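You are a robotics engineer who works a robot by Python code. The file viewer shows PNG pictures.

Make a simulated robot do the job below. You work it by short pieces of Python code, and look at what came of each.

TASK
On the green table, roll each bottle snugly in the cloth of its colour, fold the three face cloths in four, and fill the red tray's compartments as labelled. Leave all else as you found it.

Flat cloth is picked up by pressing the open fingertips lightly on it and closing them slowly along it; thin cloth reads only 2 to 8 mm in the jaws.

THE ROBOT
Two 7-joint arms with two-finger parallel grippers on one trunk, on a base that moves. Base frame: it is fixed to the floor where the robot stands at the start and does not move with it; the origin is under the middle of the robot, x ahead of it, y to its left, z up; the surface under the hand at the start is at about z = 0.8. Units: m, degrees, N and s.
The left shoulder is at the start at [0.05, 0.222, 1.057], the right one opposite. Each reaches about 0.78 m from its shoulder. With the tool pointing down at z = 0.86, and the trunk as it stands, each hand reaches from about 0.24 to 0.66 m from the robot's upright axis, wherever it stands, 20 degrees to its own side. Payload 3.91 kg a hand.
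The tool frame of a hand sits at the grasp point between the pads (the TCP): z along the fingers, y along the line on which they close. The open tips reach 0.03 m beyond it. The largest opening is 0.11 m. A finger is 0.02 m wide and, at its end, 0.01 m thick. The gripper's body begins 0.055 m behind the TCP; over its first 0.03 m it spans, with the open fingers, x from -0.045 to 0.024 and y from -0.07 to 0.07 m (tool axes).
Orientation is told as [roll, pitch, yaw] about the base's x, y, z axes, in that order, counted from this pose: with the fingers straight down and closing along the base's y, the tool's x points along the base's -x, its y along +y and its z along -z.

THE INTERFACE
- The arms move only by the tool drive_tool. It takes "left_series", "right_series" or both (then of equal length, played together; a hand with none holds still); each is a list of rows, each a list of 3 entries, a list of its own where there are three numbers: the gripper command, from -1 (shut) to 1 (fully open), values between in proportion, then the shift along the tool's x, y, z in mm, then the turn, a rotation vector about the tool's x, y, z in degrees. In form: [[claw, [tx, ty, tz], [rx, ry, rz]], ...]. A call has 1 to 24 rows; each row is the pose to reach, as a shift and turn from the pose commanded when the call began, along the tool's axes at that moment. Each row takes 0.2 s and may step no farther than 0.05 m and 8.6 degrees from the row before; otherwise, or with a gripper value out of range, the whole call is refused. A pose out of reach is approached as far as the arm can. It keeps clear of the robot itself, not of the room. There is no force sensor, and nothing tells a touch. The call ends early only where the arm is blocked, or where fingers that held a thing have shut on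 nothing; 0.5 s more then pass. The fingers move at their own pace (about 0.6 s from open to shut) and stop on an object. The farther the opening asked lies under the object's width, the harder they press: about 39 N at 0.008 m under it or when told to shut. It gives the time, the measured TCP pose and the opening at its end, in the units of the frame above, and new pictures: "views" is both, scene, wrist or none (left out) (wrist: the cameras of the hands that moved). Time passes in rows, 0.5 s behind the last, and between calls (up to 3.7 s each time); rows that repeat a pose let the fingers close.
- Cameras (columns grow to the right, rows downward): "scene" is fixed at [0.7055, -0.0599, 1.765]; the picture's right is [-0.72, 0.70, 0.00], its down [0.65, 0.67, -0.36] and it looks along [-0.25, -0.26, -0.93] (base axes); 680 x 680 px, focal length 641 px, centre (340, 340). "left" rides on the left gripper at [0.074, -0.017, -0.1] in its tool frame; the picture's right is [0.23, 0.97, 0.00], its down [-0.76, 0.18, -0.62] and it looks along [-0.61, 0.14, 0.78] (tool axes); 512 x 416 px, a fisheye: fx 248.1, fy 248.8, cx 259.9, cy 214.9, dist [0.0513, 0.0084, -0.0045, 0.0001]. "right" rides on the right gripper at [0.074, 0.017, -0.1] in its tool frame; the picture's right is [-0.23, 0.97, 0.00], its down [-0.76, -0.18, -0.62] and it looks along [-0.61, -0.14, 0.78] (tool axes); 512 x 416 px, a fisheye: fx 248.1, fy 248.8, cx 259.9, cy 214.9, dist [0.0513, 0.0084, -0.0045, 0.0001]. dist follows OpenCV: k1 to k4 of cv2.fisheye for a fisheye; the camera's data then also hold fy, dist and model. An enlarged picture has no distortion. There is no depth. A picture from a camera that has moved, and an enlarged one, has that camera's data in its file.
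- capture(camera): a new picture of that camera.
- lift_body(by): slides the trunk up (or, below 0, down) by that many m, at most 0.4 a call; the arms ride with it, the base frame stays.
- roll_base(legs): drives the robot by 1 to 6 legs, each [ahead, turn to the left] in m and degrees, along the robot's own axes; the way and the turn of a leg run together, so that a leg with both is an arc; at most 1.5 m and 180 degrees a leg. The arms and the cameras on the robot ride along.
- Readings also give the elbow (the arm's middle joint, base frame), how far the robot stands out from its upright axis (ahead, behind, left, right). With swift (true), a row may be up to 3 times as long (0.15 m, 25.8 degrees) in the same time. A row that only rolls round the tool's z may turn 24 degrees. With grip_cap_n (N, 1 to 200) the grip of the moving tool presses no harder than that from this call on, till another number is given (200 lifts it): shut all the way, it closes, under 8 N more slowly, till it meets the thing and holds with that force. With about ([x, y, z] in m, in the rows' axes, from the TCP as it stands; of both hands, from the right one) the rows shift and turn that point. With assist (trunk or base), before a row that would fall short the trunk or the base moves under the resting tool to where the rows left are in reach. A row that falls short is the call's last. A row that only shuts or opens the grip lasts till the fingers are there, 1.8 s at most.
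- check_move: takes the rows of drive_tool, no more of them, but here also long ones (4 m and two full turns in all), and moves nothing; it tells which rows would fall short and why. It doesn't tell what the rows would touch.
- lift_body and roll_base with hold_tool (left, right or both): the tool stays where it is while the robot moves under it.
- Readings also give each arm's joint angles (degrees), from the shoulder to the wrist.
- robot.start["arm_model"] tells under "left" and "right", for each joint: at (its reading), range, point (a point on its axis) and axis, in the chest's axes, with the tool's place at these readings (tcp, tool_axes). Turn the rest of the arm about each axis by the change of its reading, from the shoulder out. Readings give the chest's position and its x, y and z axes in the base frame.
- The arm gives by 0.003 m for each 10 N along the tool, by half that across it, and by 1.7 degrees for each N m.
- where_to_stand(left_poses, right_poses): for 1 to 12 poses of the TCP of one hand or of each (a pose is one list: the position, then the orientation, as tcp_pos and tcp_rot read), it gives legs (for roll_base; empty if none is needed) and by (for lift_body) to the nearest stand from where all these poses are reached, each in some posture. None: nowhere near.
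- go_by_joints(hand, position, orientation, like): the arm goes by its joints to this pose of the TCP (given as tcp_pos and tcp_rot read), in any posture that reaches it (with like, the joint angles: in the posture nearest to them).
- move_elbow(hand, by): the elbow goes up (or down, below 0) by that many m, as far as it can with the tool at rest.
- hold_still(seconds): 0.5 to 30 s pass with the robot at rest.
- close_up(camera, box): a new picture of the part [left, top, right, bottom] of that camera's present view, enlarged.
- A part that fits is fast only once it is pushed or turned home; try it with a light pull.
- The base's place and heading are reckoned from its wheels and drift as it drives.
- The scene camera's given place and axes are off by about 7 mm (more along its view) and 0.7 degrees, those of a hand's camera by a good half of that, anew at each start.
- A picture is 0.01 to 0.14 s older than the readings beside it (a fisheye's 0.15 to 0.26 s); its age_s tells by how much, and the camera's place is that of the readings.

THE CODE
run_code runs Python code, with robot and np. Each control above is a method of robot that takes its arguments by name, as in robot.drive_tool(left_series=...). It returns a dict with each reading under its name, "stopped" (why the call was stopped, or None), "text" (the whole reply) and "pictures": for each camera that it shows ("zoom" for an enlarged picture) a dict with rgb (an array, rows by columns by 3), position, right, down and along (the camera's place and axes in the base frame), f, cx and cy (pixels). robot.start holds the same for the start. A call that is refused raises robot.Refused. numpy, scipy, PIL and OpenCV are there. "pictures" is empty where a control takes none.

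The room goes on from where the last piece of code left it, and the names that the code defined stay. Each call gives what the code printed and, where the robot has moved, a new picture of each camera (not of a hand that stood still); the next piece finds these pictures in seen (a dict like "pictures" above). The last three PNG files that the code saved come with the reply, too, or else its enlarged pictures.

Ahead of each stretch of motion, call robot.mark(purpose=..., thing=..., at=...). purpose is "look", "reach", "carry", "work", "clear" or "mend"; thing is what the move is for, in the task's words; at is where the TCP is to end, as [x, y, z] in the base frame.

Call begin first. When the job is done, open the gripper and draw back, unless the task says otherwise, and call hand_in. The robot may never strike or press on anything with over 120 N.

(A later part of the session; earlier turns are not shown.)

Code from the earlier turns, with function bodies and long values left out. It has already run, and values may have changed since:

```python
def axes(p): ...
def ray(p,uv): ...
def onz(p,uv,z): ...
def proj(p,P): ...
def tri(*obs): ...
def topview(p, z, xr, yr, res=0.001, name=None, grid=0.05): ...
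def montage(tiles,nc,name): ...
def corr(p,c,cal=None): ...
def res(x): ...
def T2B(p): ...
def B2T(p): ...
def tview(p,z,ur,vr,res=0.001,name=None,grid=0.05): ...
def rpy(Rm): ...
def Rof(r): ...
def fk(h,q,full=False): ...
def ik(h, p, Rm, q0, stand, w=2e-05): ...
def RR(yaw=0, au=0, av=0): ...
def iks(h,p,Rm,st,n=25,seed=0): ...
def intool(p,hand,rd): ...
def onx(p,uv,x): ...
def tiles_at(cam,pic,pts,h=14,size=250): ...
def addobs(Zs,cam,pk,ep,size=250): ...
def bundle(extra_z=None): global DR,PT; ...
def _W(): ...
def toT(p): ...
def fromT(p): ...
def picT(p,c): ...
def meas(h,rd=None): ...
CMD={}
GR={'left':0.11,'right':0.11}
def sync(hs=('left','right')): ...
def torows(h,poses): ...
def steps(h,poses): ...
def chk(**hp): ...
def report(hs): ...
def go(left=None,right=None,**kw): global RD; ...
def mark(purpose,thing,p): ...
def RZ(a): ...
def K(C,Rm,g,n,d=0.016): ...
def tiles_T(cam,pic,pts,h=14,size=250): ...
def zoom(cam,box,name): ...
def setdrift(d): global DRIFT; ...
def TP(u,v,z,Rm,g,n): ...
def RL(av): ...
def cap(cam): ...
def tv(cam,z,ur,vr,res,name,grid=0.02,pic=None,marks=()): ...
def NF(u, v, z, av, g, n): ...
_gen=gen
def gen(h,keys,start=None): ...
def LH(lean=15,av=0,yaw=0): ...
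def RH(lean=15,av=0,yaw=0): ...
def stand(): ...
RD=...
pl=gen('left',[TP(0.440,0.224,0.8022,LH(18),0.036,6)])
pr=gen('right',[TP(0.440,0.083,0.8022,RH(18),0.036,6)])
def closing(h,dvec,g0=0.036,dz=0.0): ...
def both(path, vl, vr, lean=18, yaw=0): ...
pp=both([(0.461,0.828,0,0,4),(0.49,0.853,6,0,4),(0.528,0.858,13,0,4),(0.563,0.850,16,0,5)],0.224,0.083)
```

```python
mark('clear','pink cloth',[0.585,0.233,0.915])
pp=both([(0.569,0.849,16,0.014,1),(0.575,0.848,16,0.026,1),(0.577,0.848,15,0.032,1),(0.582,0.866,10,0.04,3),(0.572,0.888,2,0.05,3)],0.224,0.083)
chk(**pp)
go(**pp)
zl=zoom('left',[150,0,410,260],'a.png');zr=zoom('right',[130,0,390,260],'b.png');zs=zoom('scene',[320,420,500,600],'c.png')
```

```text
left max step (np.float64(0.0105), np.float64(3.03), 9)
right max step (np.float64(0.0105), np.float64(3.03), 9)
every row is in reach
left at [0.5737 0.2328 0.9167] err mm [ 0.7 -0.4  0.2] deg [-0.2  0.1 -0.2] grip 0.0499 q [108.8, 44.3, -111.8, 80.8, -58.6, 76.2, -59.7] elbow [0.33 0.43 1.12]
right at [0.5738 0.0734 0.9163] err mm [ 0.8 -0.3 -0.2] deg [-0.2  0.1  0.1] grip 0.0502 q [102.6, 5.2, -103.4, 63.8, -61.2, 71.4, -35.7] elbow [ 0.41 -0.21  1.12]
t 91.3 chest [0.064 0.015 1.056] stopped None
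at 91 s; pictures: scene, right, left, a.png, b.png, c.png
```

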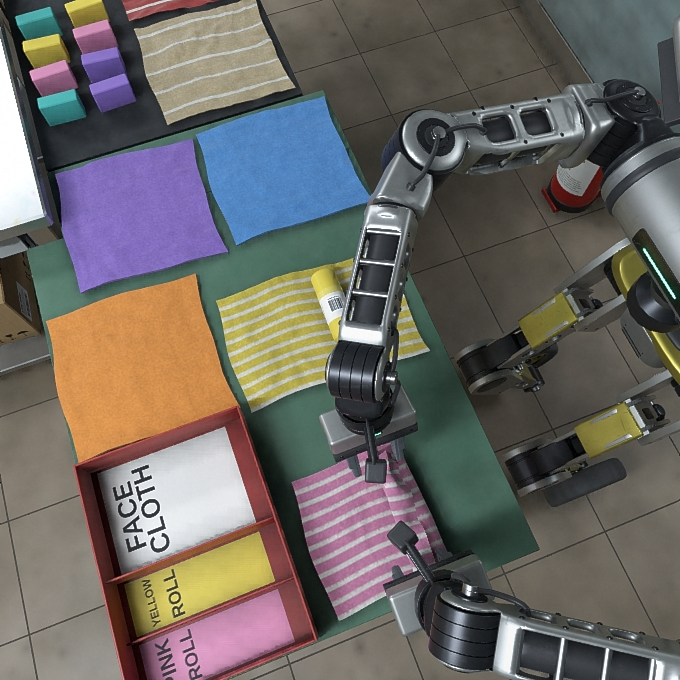

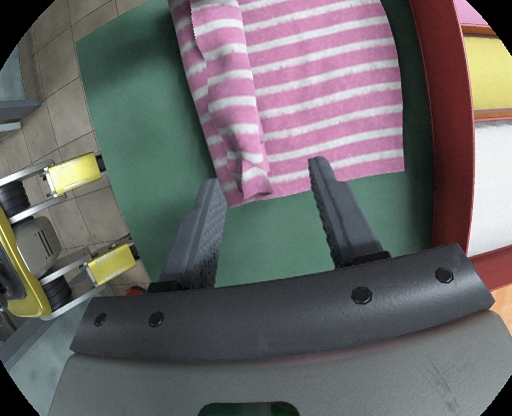

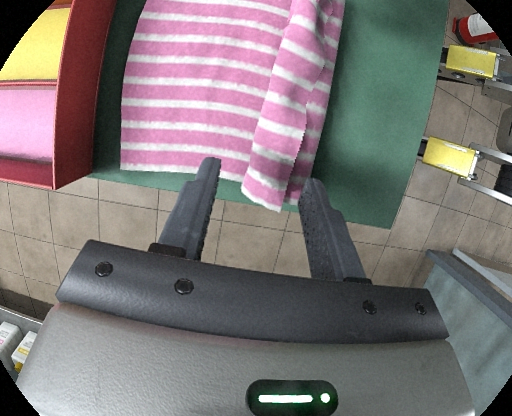

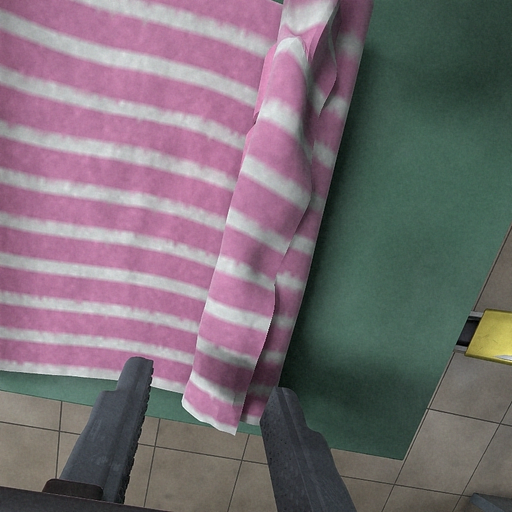

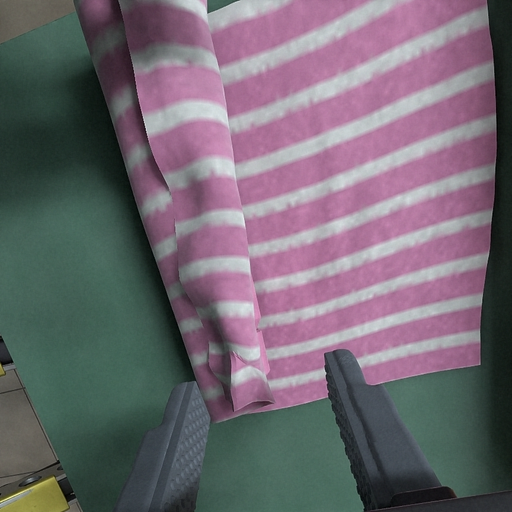

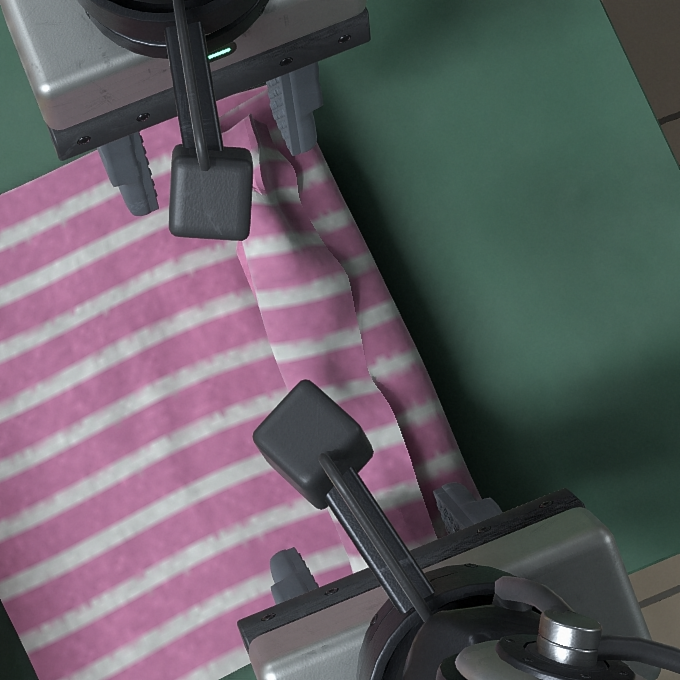

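```python
def rollfit(obs,zc):
    # obs: (picT,uv,side) silhouette points, side=-1 near, +1 far; axis along v at height zc -> u of the axis for given R
    out=[]
    for q,uv,side in obs:
        o,d=ray(q,uv); n=np.array([-d[2],d[0]]); n/=np.linalg.norm(n); n*=np.sign(n[0])
        P=o+d*(zc-o[2])/d[2]; out.append((round(P[1],3),round(P[0],4),round(1/n[0],3)))
    return out
ql,qr,qs=picT(zl,'left'),picT(zr,'right'),picT(zs,'scene')
print('back',rollfit([(ql,(345,130),-1),(ql,(300,320),-1),(qr,(110,130),-1),(qr,(180,340),-1),(qs,(400,310),-1)],0.823))
print('front',rollfit([(ql,(265,70),1),(qr,(268,360),1),(ql,(222,250),1),(qr,(235,150),1)],0.823))
print('hem left end',tri((ql,(183,402)),(qs,(358,590))))
tv('left',0.823,(0.48,0.74),(0.02,0.28),0.0004,'a.png',grid=0.01)
tv('right',0.823,(0.48,0.74),(0.02,0.28),0.0004,'b.png',grid=0.01)
```

```text
back [(np.float64(0.093), np.float64(0.5243), np.float64(1.059)), (np.float64(0.185), np.float64(0.5187), np.float64(1.068)), (np.float64(0.206), np.float64(0.5184), np.float64(1.065)), (np.float64(0.103), np.float64(0.5228), np.float64(1.058)), (np.float64(0.149), np.float64(0.523), np.float64(1.013))]
front [(np.float64(0.082), np.float64(0.5701), np.float64(1.008)), (np.float64(0.081), np.float64(0.5712), np.float64(1.006)), (np.float64(0.159), np.float64(0.5728), np.float64(1.007)), (np.float64(0.183), np.float64(0.5765), np.float64(1.003))]
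hem left end (array([0.5823, 0.2341, 0.8712]), [0.0003, 0.0003])
at 91 s; pictures: a.png, b.png
```

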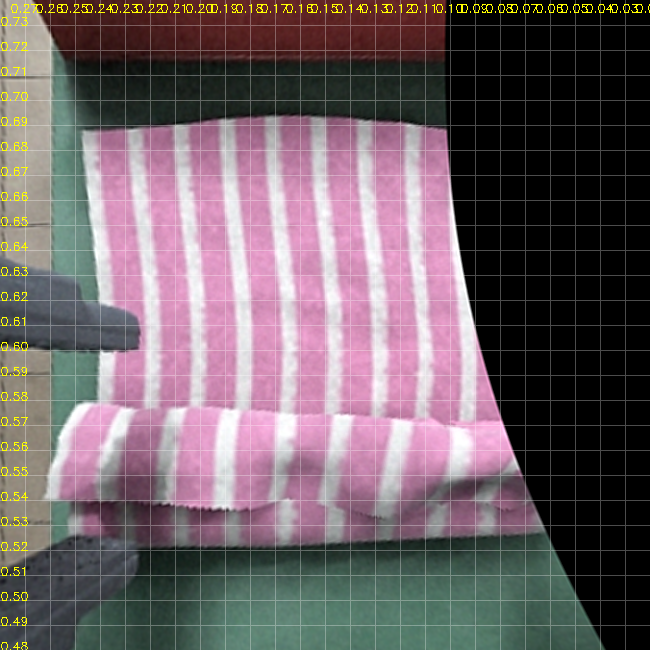

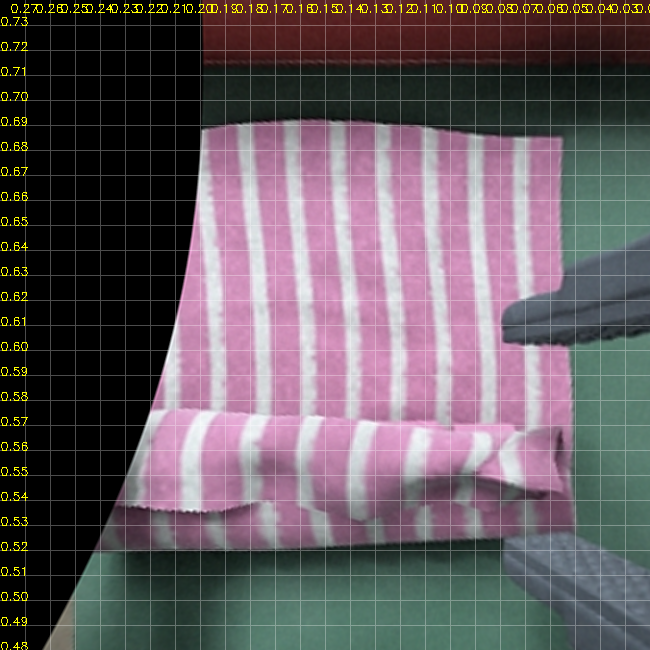

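```python
def GRP(C,Rm,g,n,off=0.0,back=0.0,d=0.023):
    ax=Rm[:,1]*np.sign(Rm[0,1])
    return (np.array(C,float)+ax*off-(d+back)*Rm[:,2],Rm,g,n)
C=np.array([0.5468,0.150,0.8228]); Ra=RZ(3)@RR(90,0,-26)
mark('reach','pink bottle in its cloth',GRP(C,Ra,0,0)[0])
pl=gen('left',[([0.555,0.19,0.915],RZ(2)@RR(90,-9,-10),0.06,4),GRP(C,Ra,0.066,5,0.008,0.05),GRP(C,Ra,0.066,7,0.008,0.0)])
pr=_gen('right',[TP(0.54,-0.04,0.90,RH(18),0.045,5),TP(0.46,-0.21,0.875,RH(18),0.04,7),TP(0.448,-0.243,0.845,RH(18),0.038,len(pl)-12)])
chk(left=pl,right=pr)
go(left=pl,right=pr)
zoom('left',[130,0,410,280],'a.png');
```

```text
left max step (np.float64(0.0145), np.float64(4.89), 16)
right max step (np.float64(0.0317), np.float64(0.57), 16)
every row is in reach
left at [0.5444 0.1496 0.8465] err mm [ 0.5 -0.3 -0.5] deg [-0.1 -0.   0. ] grip 0.0658 q [114.2, 31.2, -127.0, 111.7, -107.8, 57.0, -0.9] elbow [0.36 0.38 1.15]
right at [ 0.4482 -0.2529  0.8738] err mm [ 0.2 -0.6  0.3] deg [ 0.2 -0.2 -0. ] grip 0.0382 q [108.6, 72.6, -111.9, 114.7, -72.5, 72.3, -51.9] elbow [ 0.22 -0.49  1.08]
t 95.0 chest [0.064 0.015 1.056] stopped None
at 95 s; pictures: scene, right, left, a.png
```

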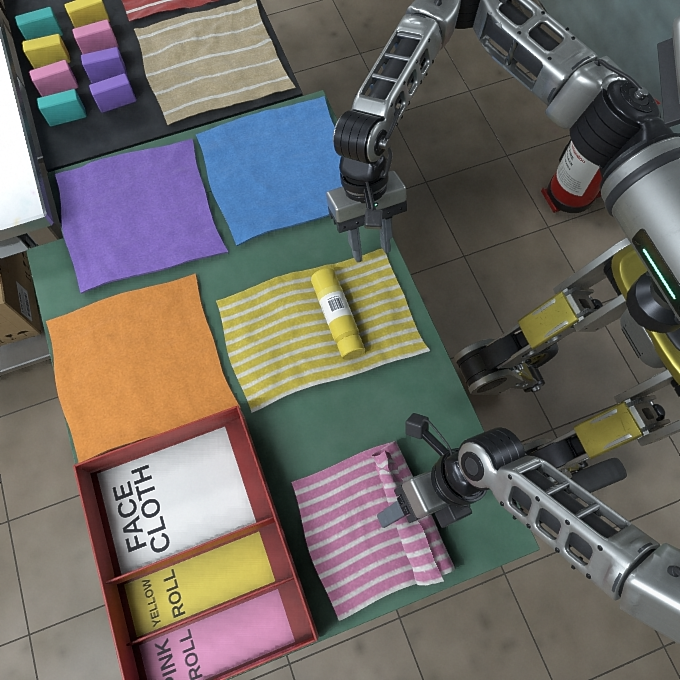

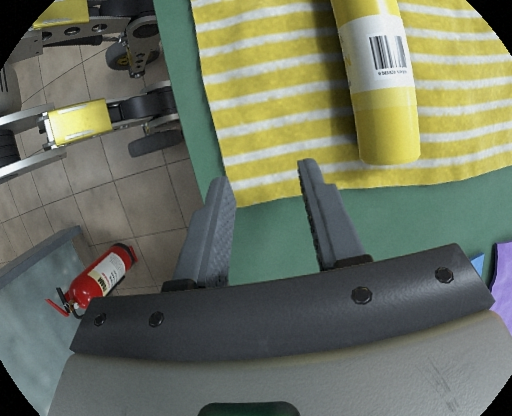

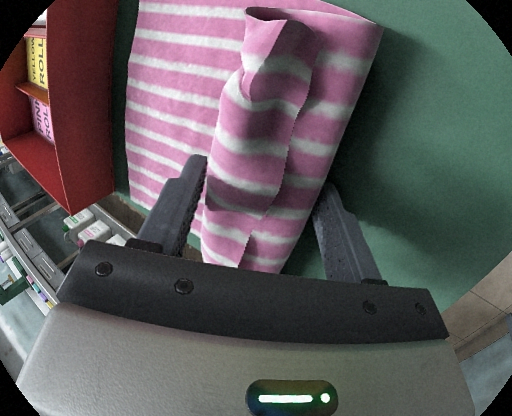

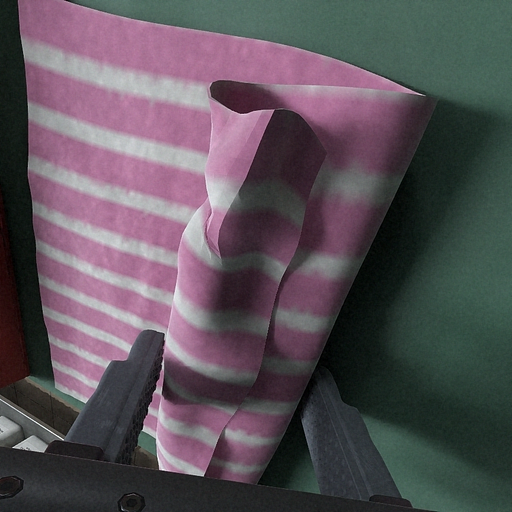

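```python
pl=[GRP(C,Ra,g,0,o)[:3] for g,o in((0.059,0.005),(0.052,0.002),(0.046,0.0))]+[GRP(C,Ra,0.0,0)[:3]]
go(left=pl,grip_cap_n=15)
zoom('left',[130,0,410,280],'a.png');
```

```text
left at [0.5367 0.1495 0.8436] err mm [-0.   0.   0.1] deg [-0.1 -0.  -0.1] grip 0.0429 q [113.0, 32.2, -126.1, 113.4, -109.7, 58.3, 0.4] elbow [0.36 0.38 1.15]
t 96.6 chest [0.064 0.015 1.057] stopped None
at 97 s; pictures: scene, left, a.png
```

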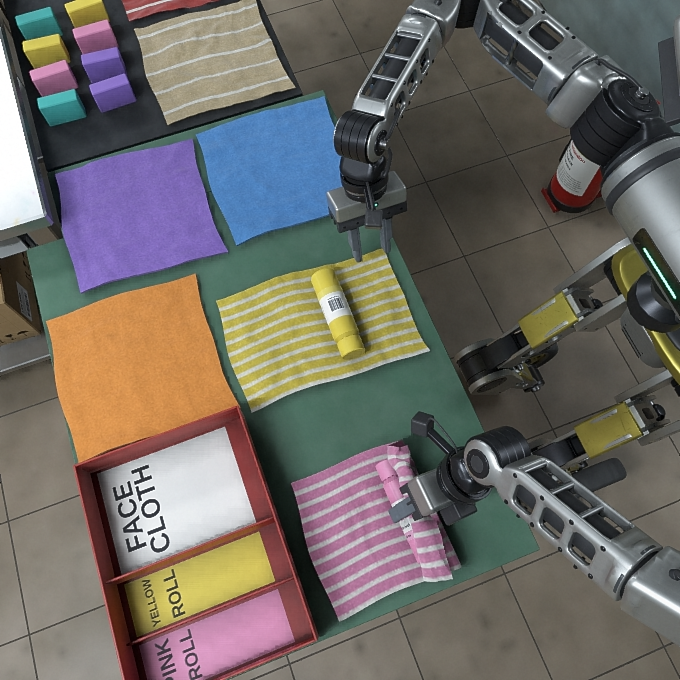

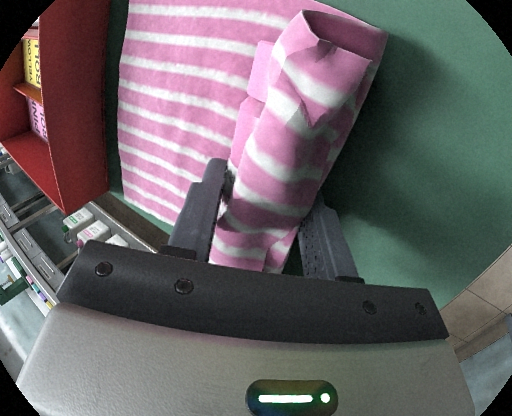

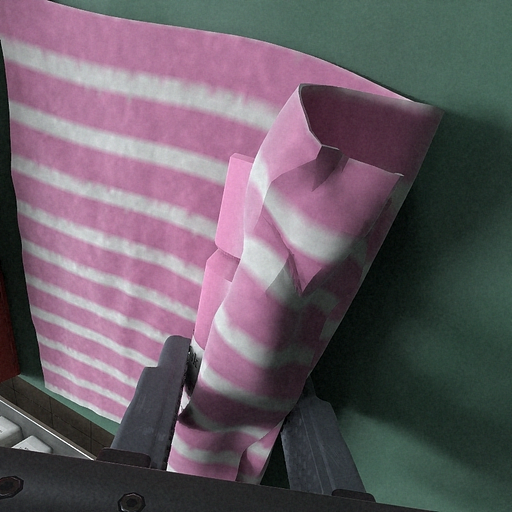

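```python
mark('work','pink bottle in its cloth',GRP([0.49,0.148,0.826],RR(90,0,34),0,0)[0])
pl=gen('left',[GRP([0.538,0.150,0.829],RZ(2.5)@RR(90,0,-14),0,3),GRP([0.508,0.149,0.831],RZ(1)@RR(90,0,16),0,5),GRP([0.49,0.148,0.8262],RR(90,0,34),0,5)])
chk(left=pl)
go(left=pl)
zoom('left',[130,0,410,280],'a.png');zoom('scene',[340,400,540,600],'c.png');
```

```text
left max step (np.float64(0.0042), np.float64(6.68), 13)
every row is in reach
left at [0.503  0.1477 0.8451] err mm [ 0.1 -0.3 -0.2] deg [-0.2 -0.1 -0.2] grip 0.0429 q [98.2, 20.2, -116.2, 68.5, -50.7, 96.9, -48.9] elbow [0.4  0.32 1.09]
t 99.7 chest [0.064 0.015 1.056] stopped None
at 100 s; pictures: scene, left, a.png, c.png
```

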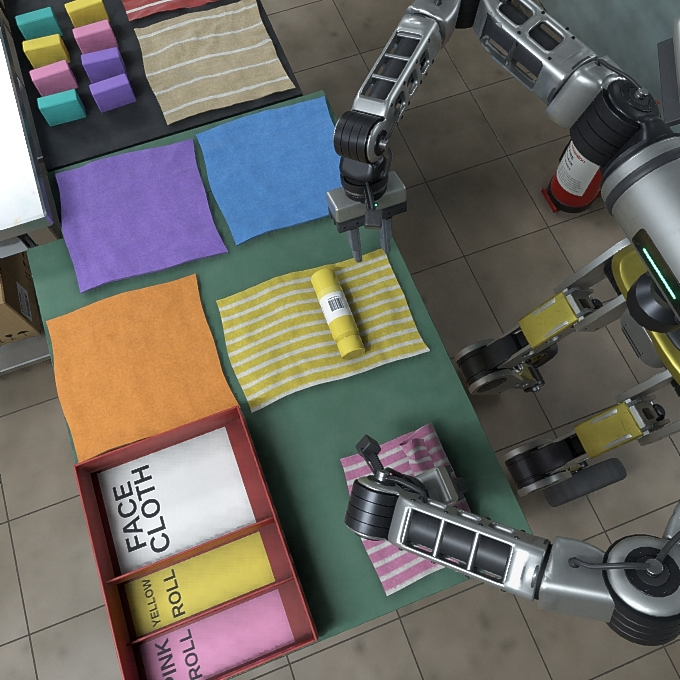

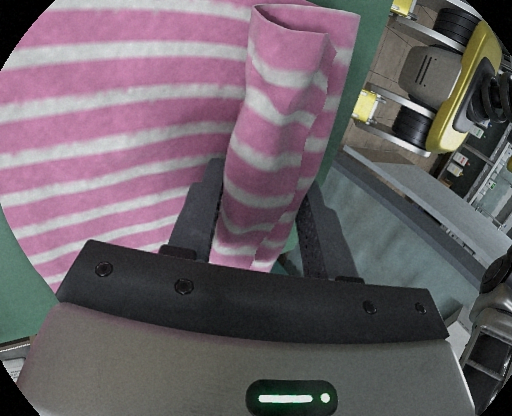

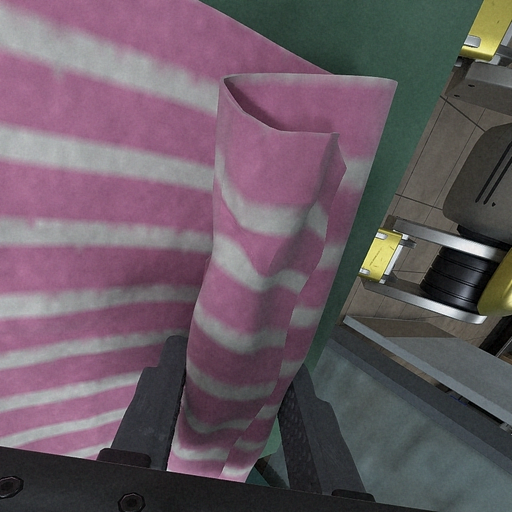

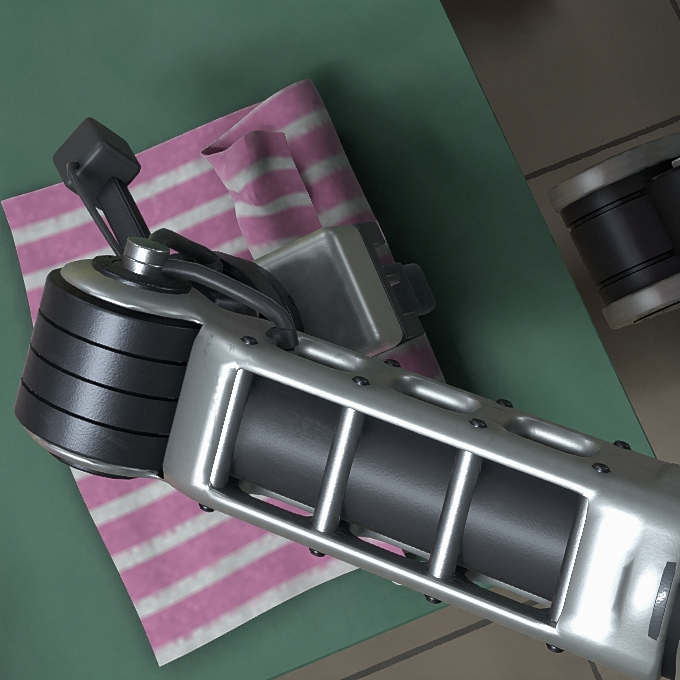

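```python
def FF(u,v,z,Rm,g,n):
    ax=Rm[:,1]*np.sign(Rm[0,1]); return (np.array([u,v,z])-ax*g/2-0.03*Rm[:,2],Rm,g,n)
def R9(av): return RR(90,0,av)
mark('work','pink bottle in its cloth',[0.485,0.148,0.91])
pl=[FF(0.5045,0.148,0.8072,R9(34),0.047,1)[:3],FF(0.506,0.148,0.808,R9(34),0.051,1)[:3]]
GR['left']=0.051
pl+=gen('left',[FF(0.525,0.148,0.814,R9(32),0.07,3),FF(0.56,0.148,0.83,R9(22),0.10,3),FF(0.562,0.148,0.872,R9(6),0.10,3),FF(0.52,0.148,0.888,R9(-8),0.062,4)],start=pl[-1][:2])
chk(left=pl)
go(left=pl)
zl=zoom('left',[130,0,410,280],'a.png');zs=zoom('scene',[340,400,540,600],'c.png');zr=zoom('right',[200,0,420,120],'b.png')
```

```text
left max step (np.float64(0.0129), np.float64(5.84), 15)
every row is in reach
left at [0.4852 0.1478 0.9134] err mm [ 0.1 -0.2  0. ] deg [-0.2  0.  -0.1] grip 0.0767 q [120.4, 36.0, -117.5, 112.3, -77.9, 70.5, -20.2] elbow [0.33 0.4  1.18]
t 103.1 chest [0.064 0.015 1.057] stopped None
at 104 s; pictures: scene, left, a.png, c.png, b.png
```

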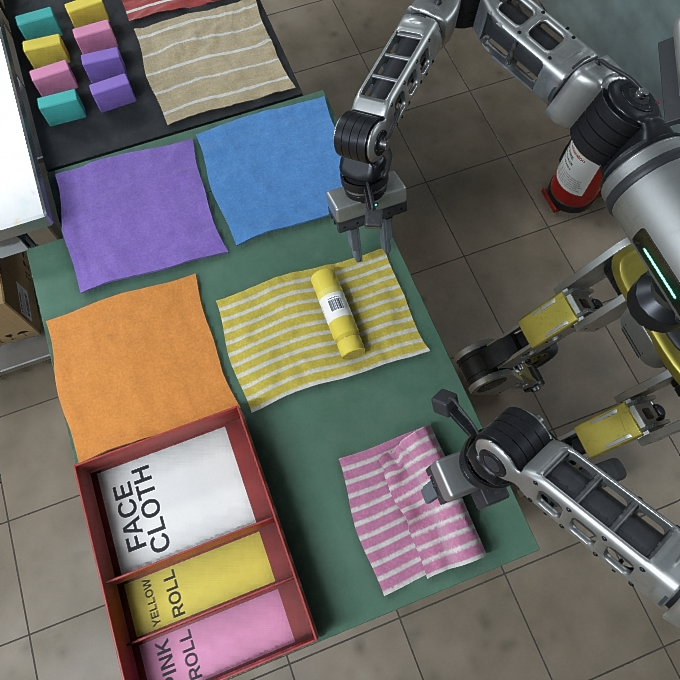

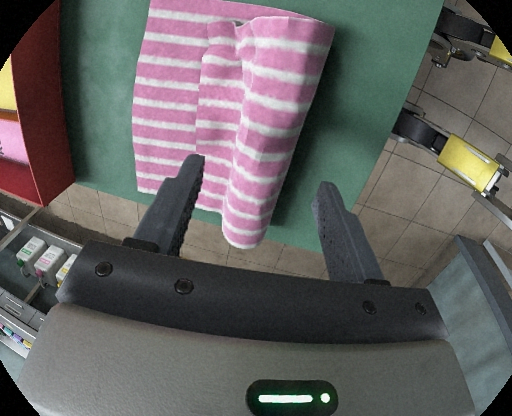

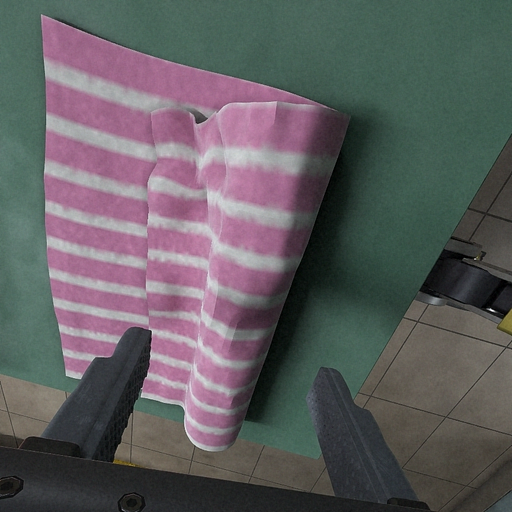

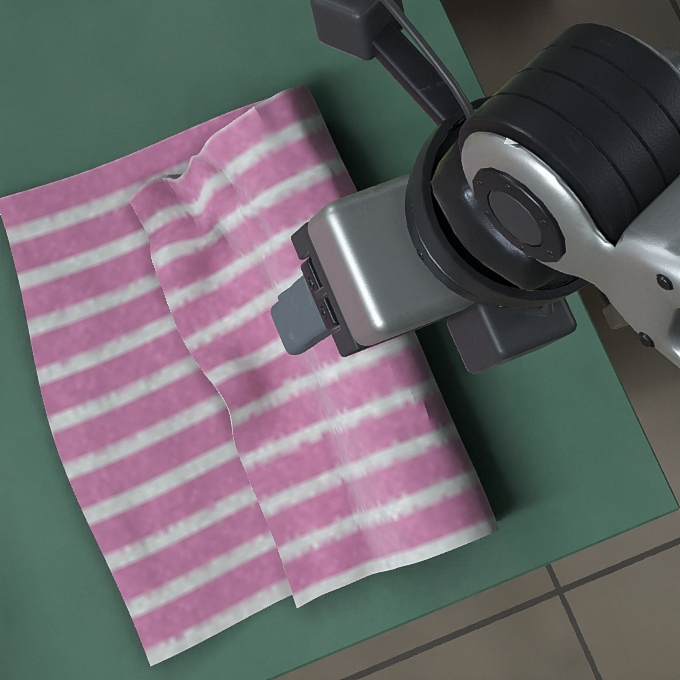

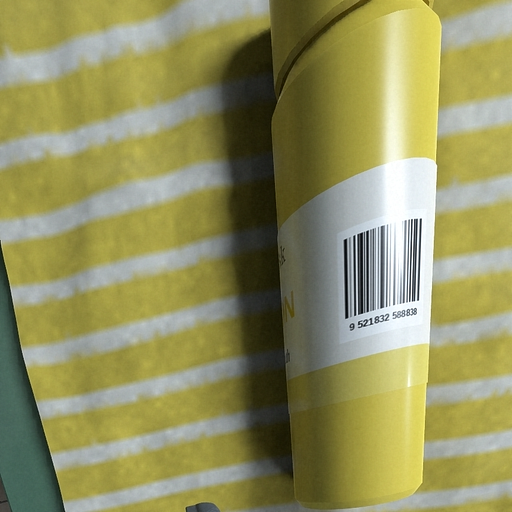

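```python
ql,qs=picT(zl,'left'),picT(zs,'scene')
print('back',rollfit([(ql,(338,160),-1),(ql,(297,265),-1),(ql,(262,375),-1),(qs,(335,140),-1),(qs,(470,465),-1)],0.823))
print('flap right corner',tri((ql,(152,111)),(qs,(132,203))),'valley',tri((ql,(200,122)),(qs,(178,177))),'top',tri((ql,(278,102)),(qs,(253,108))))
print('far corners',onz(qs,(1,198),0.803),onz(qs,(150,665),0.803),onz(ql,(43,16),0.803))
tv('left',0.823,(0.44,0.66),(0.02,0.28),0.0004,'a.png',grid=0.01)
tv('scene',0.812,(0.44,0.66),(0.02,0.28),0.0004,'b.png',grid=0.01)
```

```text
back [(np.float64(0.063), np.float64(0.469), np.float64(1.007)), (np.float64(0.11), np.float64(0.4713), np.float64(1.005)), (np.float64(0.183), np.float64(0.4697), np.float64(1.006)), (np.float64(0.074), np.float64(0.4699), np.float64(1.024)), (np.float64(0.219), np.float64(0.4733), np.float64(1.023))]
flap right corner (array([0.5616, 0.0653, 0.8087]), [0.0005, 0.0005]) valley (array([0.538 , 0.0629, 0.8083]), [0.0006, 0.0006]) top (array([0.501 , 0.052 , 0.8406]), [0.0006, 0.0006])
far corners [0.6142 0.0421 0.803 ] [0.6254 0.2434 0.803 ] [0.6166 0.0437 0.803 ]
at 104 s; pictures: a.png, b.png
```

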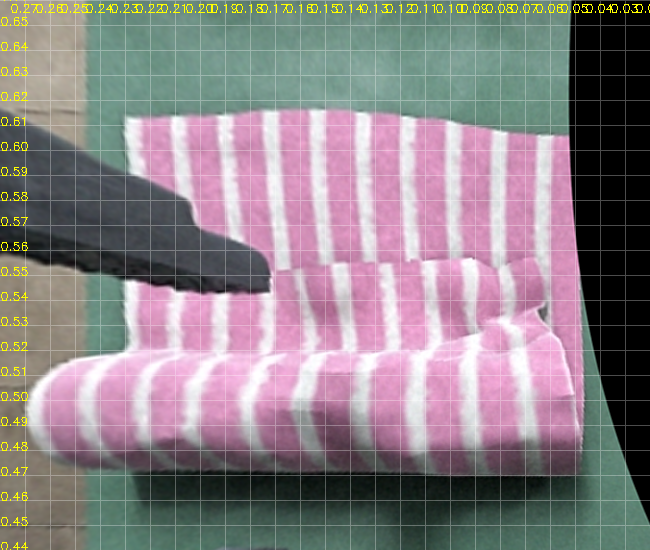

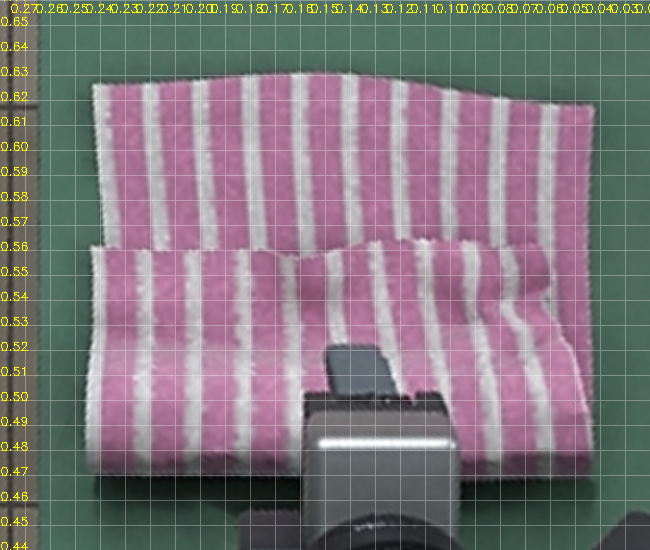

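```python
C=np.array([0.494,0.148,0.8228])
mark('work','pink bottle in its cloth',GRP([0.503,0.148,0.829],R9(48),0,0)[0])
pl=gen('left',[FF(0.538,0.148,0.855,R9(12),0.07,4),FF(0.530,0.148,0.822,R9(22),0.072,3),FF(0.523,0.148,0.8095,R9(22),0.066,3),FF(0.513,0.148,0.8082,R9(22),0.050,3)])
pl+=[GRP(C,R9(22),0.045,0)[:3],GRP(C,R9(22),0.0,0)[:3]]
pl2=_gen('left',[GRP([0.500,0.148,0.8262],R9(36),0,3),GRP([0.505,0.148,0.8305],R9(48),0,3)],start=pl[-1][:2])
pl2=[(a,b,0.0) for a,b,_ in pl2]
chk(left=pl+pl2)
go(left=pl,grip_cap_n=15)
zl=zoom('left',[130,0,410,280],'a.png');zs=zoom('scene',[340,400,540,600],'c.png')
```

```text
left max step (np.float64(0.0107), np.float64(5.73), 21)
every row is in reach
left at [0.5026 0.1478 0.8443] err mm [-0.  -0.2  0.2] deg [ 0.  -0.  -0.1] grip 0.0437 q [103.0, 24.9, -117.5, 81.2, -57.4, 85.3, -42.9] elbow [0.39 0.35 1.11]
t 107.1 chest [0.064 0.015 1.057] stopped None
at 107 s; pictures: scene, left, a.png, c.png
```

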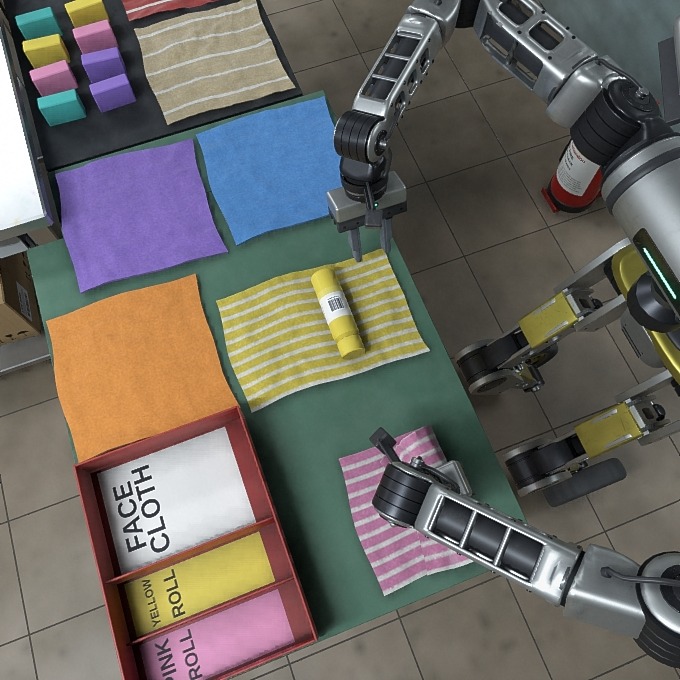

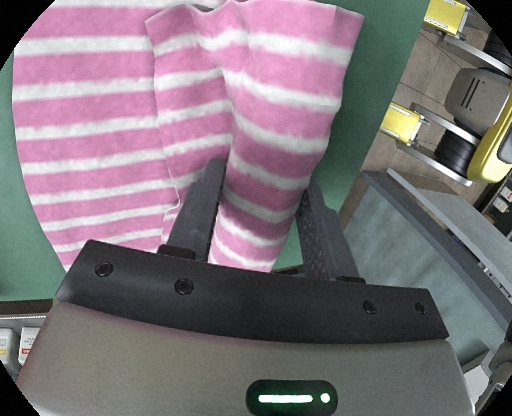

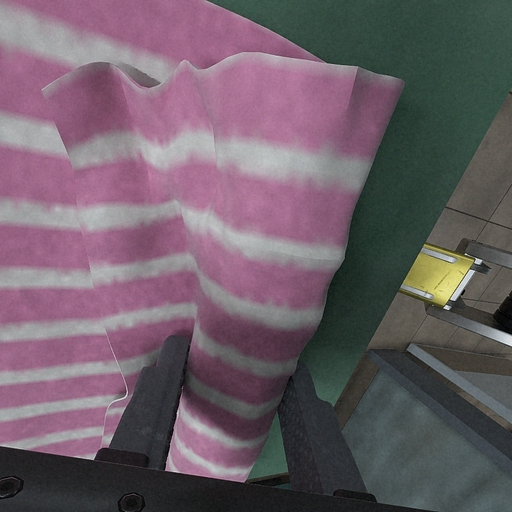

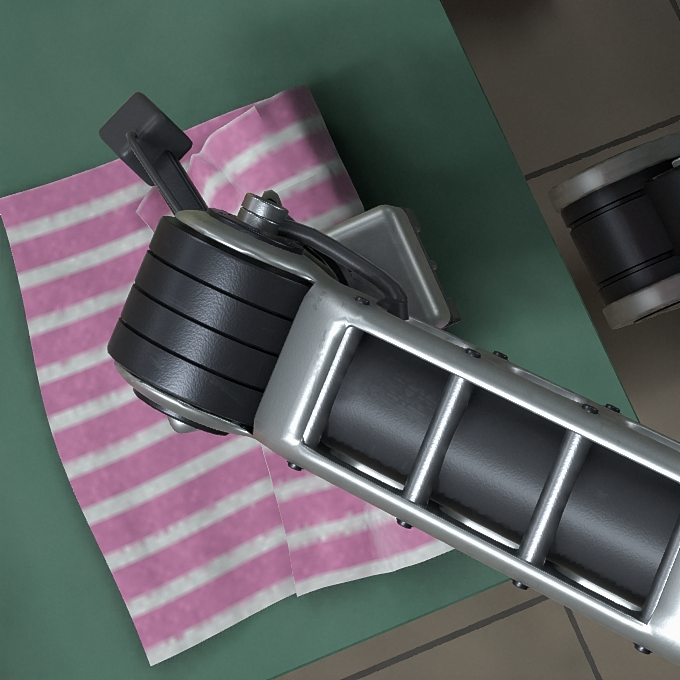

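```python
go(left=pl2)
Ce=np.array([0.505,0.148,0.8305])
mark('clear','pink bottle in its cloth',[0.54,0.148,0.90])
pl=[GRP(Ce,R9(48),0.048,0,-0.002)[:3],GRP(Ce+[0,0,-0.001],R9(48),0.048,0,-0.002,0.005)[:3],GRP(Ce+[0,0,-0.004],R9(48),0.051,0,-0.002,0.012)[:3]]
GR['left']=0.051
pl+=gen('left',[GRP(Ce+[0,0,-0.004],R9(42),0.06,3,-0.001,0.035),GRP(Ce,R9(25),0.08,3,0,0.055)],start=pl[-1][:2])
go(left=pl)
def RAIL(alpha,yaw=0): return RZ(yaw)@RR(180,0,-(90-alpha))
def railpose(C,R,zc,alpha,g,n,lift=0.0,yaw=0):
    # roll axis point C, radius R; it touches the fingers' lower sides at tool z=zc
    Rm=RAIL(alpha,yaw); return (np.array(C,float)+(R+0.01+lift)*Rm[:,0]-zc*Rm[:,2],Rm,g,n)
print(RAIL(25))
st=stand(); q=np.array(RD['left_joint angles'])
for al in(20,25,30):
  for u,zc in((0.503,0.024),(0.555,-0.028),(0.64,-0.02)):
    p,Rm,_,_=railpose([u,0.148,0.823],0.0225,zc,al,0,0); qq,e,pts=ik('left',p,Rm,np.array([100,60,-100,130,-130,60,100.]),st); print(al,p.round(3),qq.round(),round(e,4),pts[3].round(2))
zl=zoom('left',[130,0,410,280],'a.png');zs=zoom('scene',[340,400,540,600],'c.png')
```

```text
left at [0.5226 0.1478 0.8457] err mm [ 0.5 -0.2 -0.2] deg [ 0.  -0.2  0.2] grip 0.0437 q [90.1, 8.7, -116.2, 40.6, -46.1, 115.4, -59.2] elbow [0.41 0.27 1.05]
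t 108.6 chest [0.064 0.015 1.057] stopped None
left at [0.5381 0.1481 0.901 ] err mm [ 0.2  0.1 -0.2] deg [ 0.1 -0.4 -0.1] grip 0.0798 q [111.0, 16.3, -126.9, 66.3, -43.0, 92.4, -53.9] elbow [0.39 0.31 1.15]
t 110.9 chest [0.064 0.015 1.057] stopped None
[[ 0.4226 -0.      0.9063]
 [-0.     -1.     -0.    ]
 [ 0.9063 -0.     -0.4226]]
20 [0.492 0.148 0.862] [ 114.   14. -144.  136. -161.   92.  145.] 0.0162 [0.39 0.3  1.16]
20 [0.592 0.148 0.844] [ 111.   16. -144.  114. -161.   73.  137.] 0.0206 [0.39 0.31 1.15]
20 [0.67  0.148 0.847] [ 109.   15. -144.   97. -161.   58.  133.] 0.0154 [0.39 0.3  1.14]
25 [0.495 0.148 0.863] [ 116.   18. -144.  136. -161.   85.  142.] 0.0076 [0.38 0.32 1.17]
25 [0.594 0.148 0.841] [ 112.   18. -144.  114. -161.   67.  135.] 0.0106 [0.38 0.32 1.15]
25 [0.672 0.148 0.844] [ 109.   16. -144.   97. -161.   53.  132.] 0.0039 [0.39 0.31 1.14]
30 [0.498 0.148 0.863] [ 114.   26. -140.  136. -161.   80.  133.] 0.0001 [0.37 0.36 1.15]
30 [0.595 0.148 0.837] [ 112.   21. -143.  114. -161.   62.  132.] 0.0002 [0.38 0.34 1.15]
30 [0.674 0.148 0.841] [  88.   32. -110.   96. -161.   58.   97.] 0.0 [0.37 0.38 1.04]
at 111 s; pictures: scene, left, a.png, c.png
```

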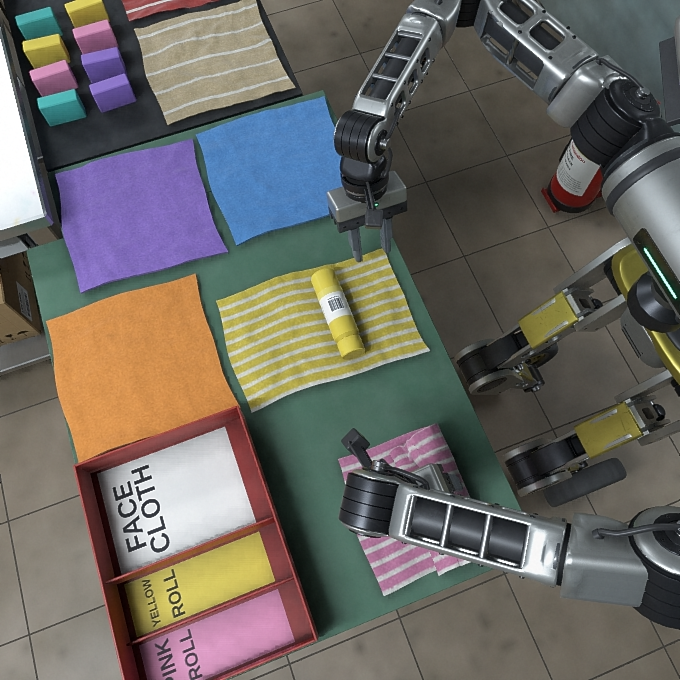

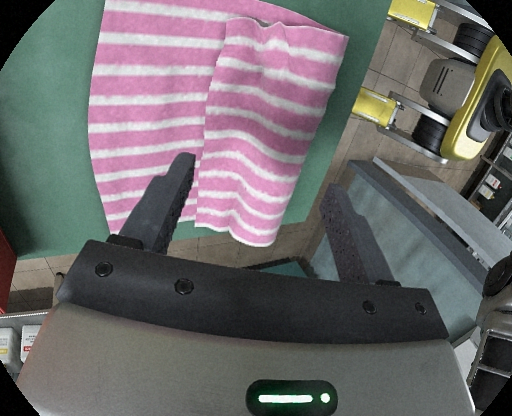

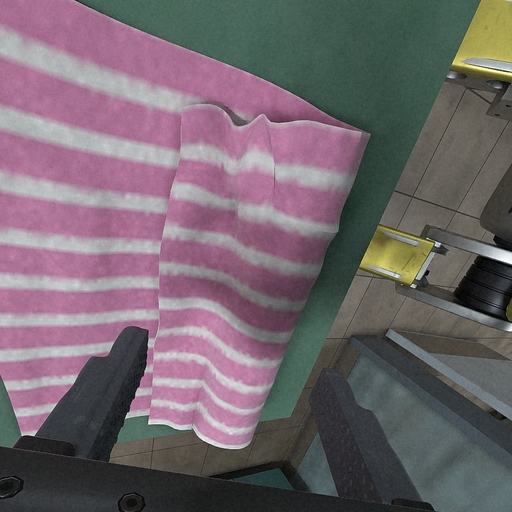

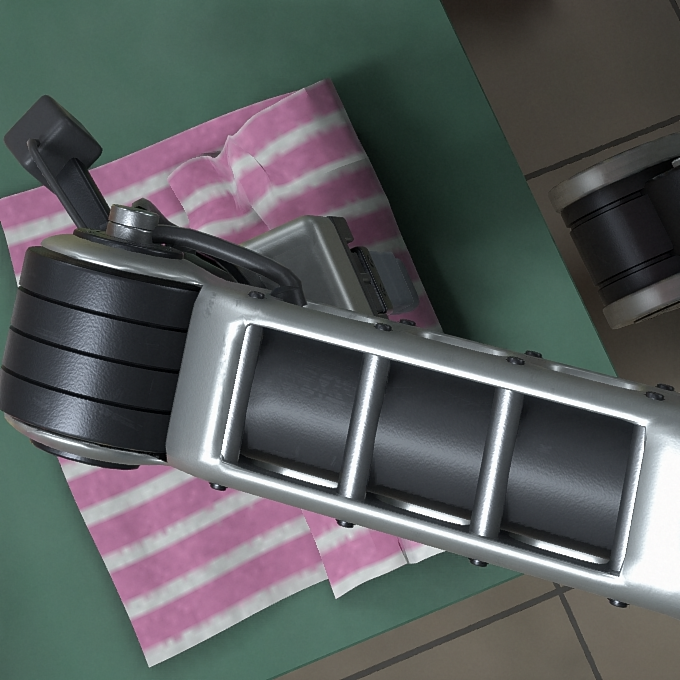

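```python
ql=picT(zl,'left')
print('back',rollfit([(ql,(350,180),-1),(ql,(312,290),-1),(ql,(275,385),-1)],0.823))
mark('work','pink bottle in its cloth',[0.465,0.148,0.875])
go(left=gen('left',[TP(0.495,0.148,0.874,R9(10),0.04,4),TP(0.466,0.148,0.858,R9(0),0.013,4)]))
zl=zoom('left',[130,0,410,280],'c.png')
tv('left',0.823,(0.42,0.66),(0.02,0.28),0.0004,'a.png',grid=0.01)
tv('scene',0.812,(0.42,0.66),(0.02,0.28),0.0004,'b.png',grid=0.01)
```

```text
back [(np.float64(0.069), np.float64(0.4557), np.float64(1.34)), (np.float64(0.127), np.float64(0.4526), np.float64(1.353)), (np.float64(0.202), np.float64(0.4527), np.float64(1.353))]
left at [0.466  0.1476 0.8876] err mm [-0.  -0.4 -0.4] deg [ 0.   0.1 -0.1] grip 0.0398 q [123.9, 31.3, -127.3, 110.9, -67.2, 65.0, -25.2] elbow [0.34 0.38 1.19]
t 112.9 chest [0.064 0.015 1.056] stopped None
at 113 s; pictures: scene, left, c.png, a.png, b.png
```

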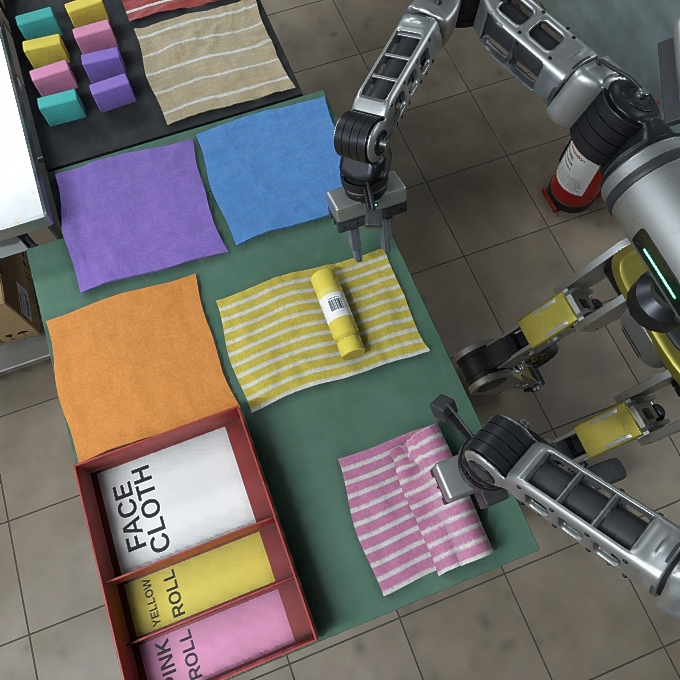

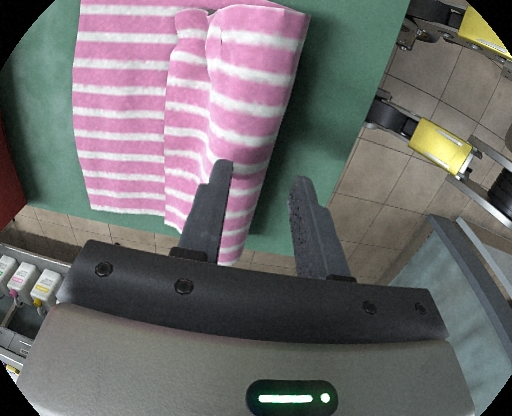

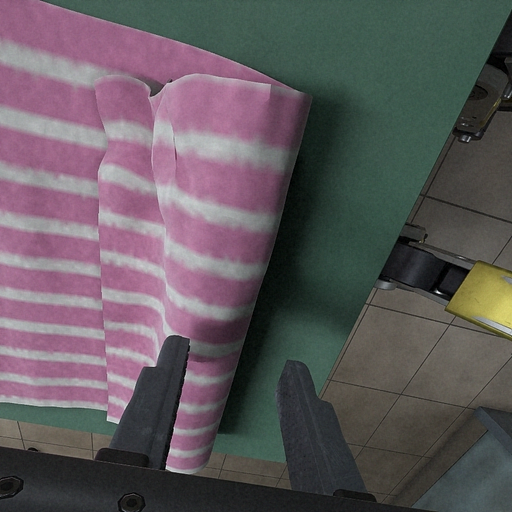

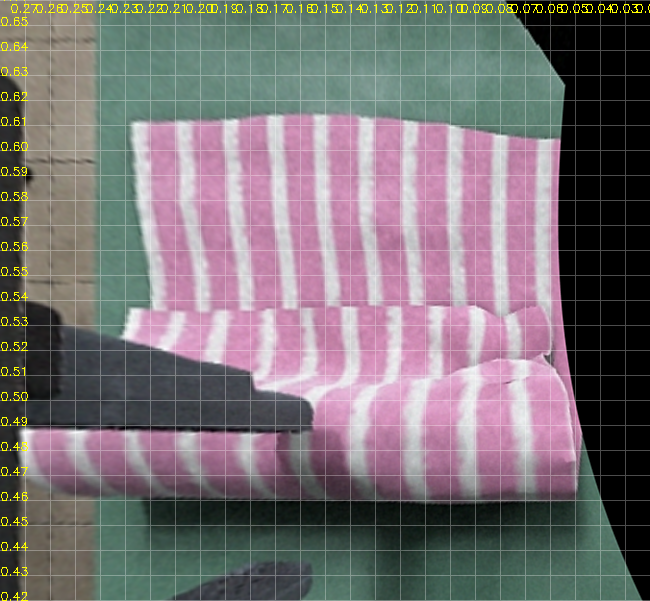

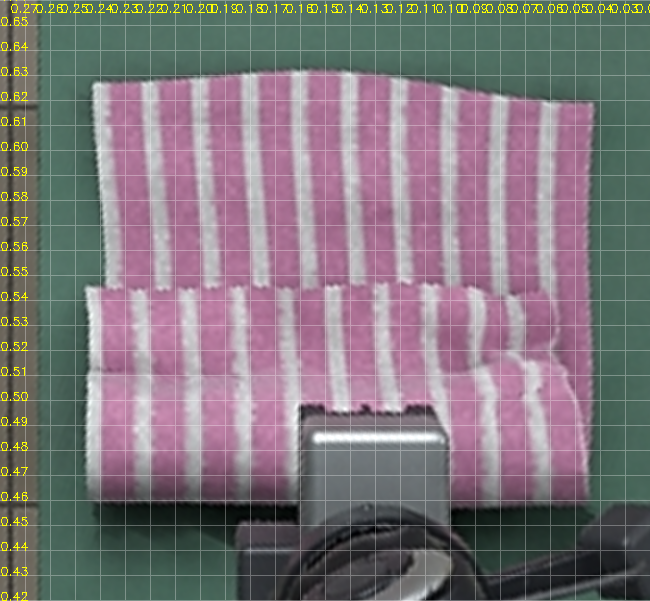

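```python
def stroke(u0,R,x0,x1,w=0.0145,n=10):
    # (hand u, drop below the top, axis u) for a no-slip roll under the flat finger tips; x = axis minus hand
    f=lambda x:(np.clip(x,-w,w)/R+np.arcsin(np.clip((x-np.clip(x,-w,w))/R,-1,1)))
    out=[]
    for x in np.linspace(x0,x1,n+1):
        ua=u0+R*(f(x0)-f(x)); e=max(abs(x)-w,0)
        out.append((ua-x,R-np.sqrt(R*R-e*e),ua))
    return out
S=stroke(0.483,0.0225,0.023,-0.002,n=7); ztop=0.8437
pl=gen('left',[TP(S[0][0],0.148,0.850,R9(0),0.013,3),TP(S[0][0],0.148,ztop-S[0][1],R9(0),0.013,2)])
pl+=[TP(u,0.148,ztop-d+0.0006*i/7,R9(0),0.013,0)[:3] for i,(u,d,_) in enumerate(S[1:])]
print(S[-1])
mark('work','pink bottle in its cloth',pl[-1][0])
go(left=pl,grip_cap_n=200)
zl=zoom('left',[130,0,410,280],'c.png')
tv('scene',0.812,(0.42,0.66),(0.02,0.28),0.0004,'b.png',grid=0.01)
```

```text
(np.float64(0.5102163884237657), np.float64(0.0), np.float64(0.5082163884237657))
left at [0.5109 0.1475 0.8737] err mm [ 0.7 -0.5 -0.5] deg [ 0.   0.2 -0.1] grip 0.0127 q [116.3, 29.5, -123.6, 99.6, -69.1, 68.1, -31.0] elbow [0.36 0.37 1.16]
t 116.2 chest [0.064 0.015 1.056] stopped None
at 116 s; pictures: scene, left, c.png, b.png
```

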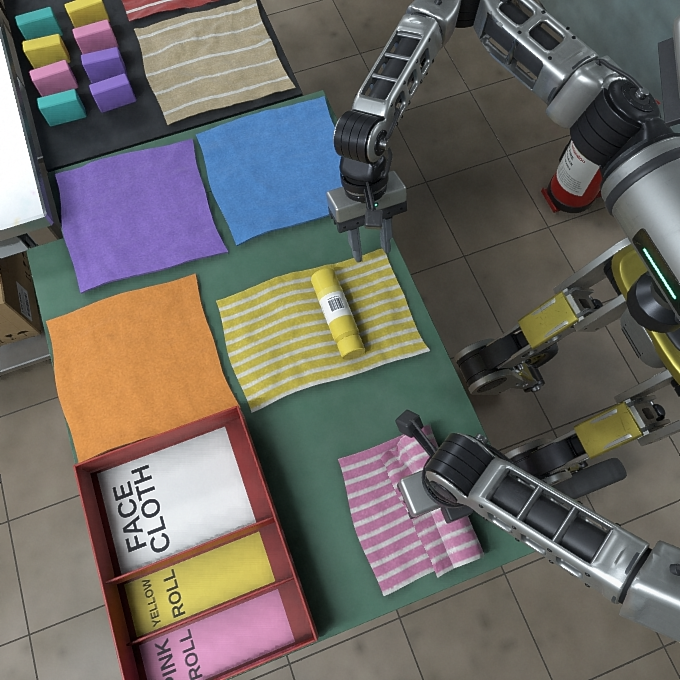

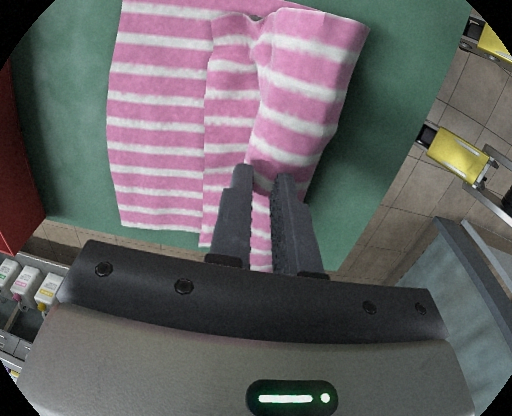

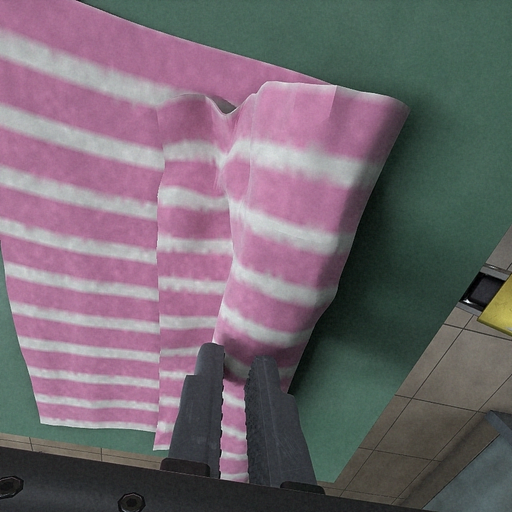

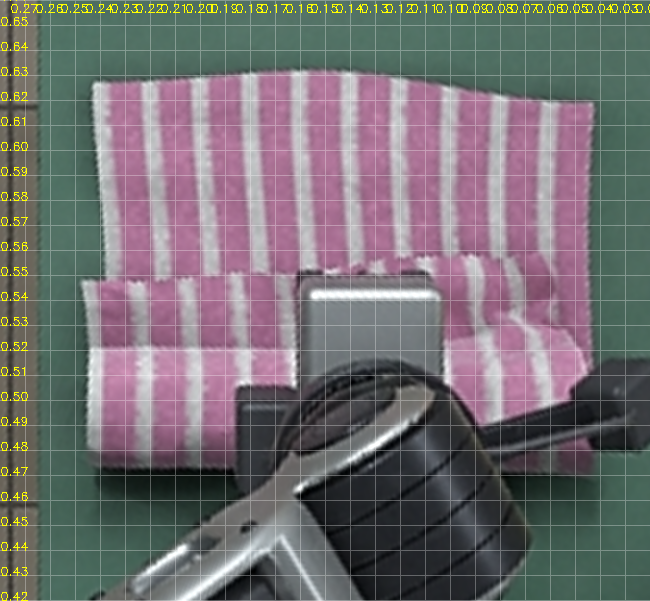

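```python
pl=gen('left',[TP(0.508,0.148,0.853,R9(0),0.013,2),TP(0.486,0.148,0.853,R9(0),0.013,2),TP(0.483,0.148,0.841,R9(0),0.013,3)])
go(left=pl)
zl=zoom('left',[130,0,410,280],'c.png')
tv('left',0.823,(0.42,0.66),(0.02,0.28),0.0004,'a.png',grid=0.01)
```

```text
left at [0.4838 0.1477 0.8734] err mm [ 0.8 -0.3  2.4] deg [ 0.   0.  -0.1] grip 0.0127 q [117.9, 31.7, -123.8, 106.7, -71.0, 67.0, -26.1] elbow [0.35 0.38 1.17]
t 117.9 chest [0.063 0.015 1.057] stopped None
at 118 s; pictures: scene, left, c.png, a.png
```

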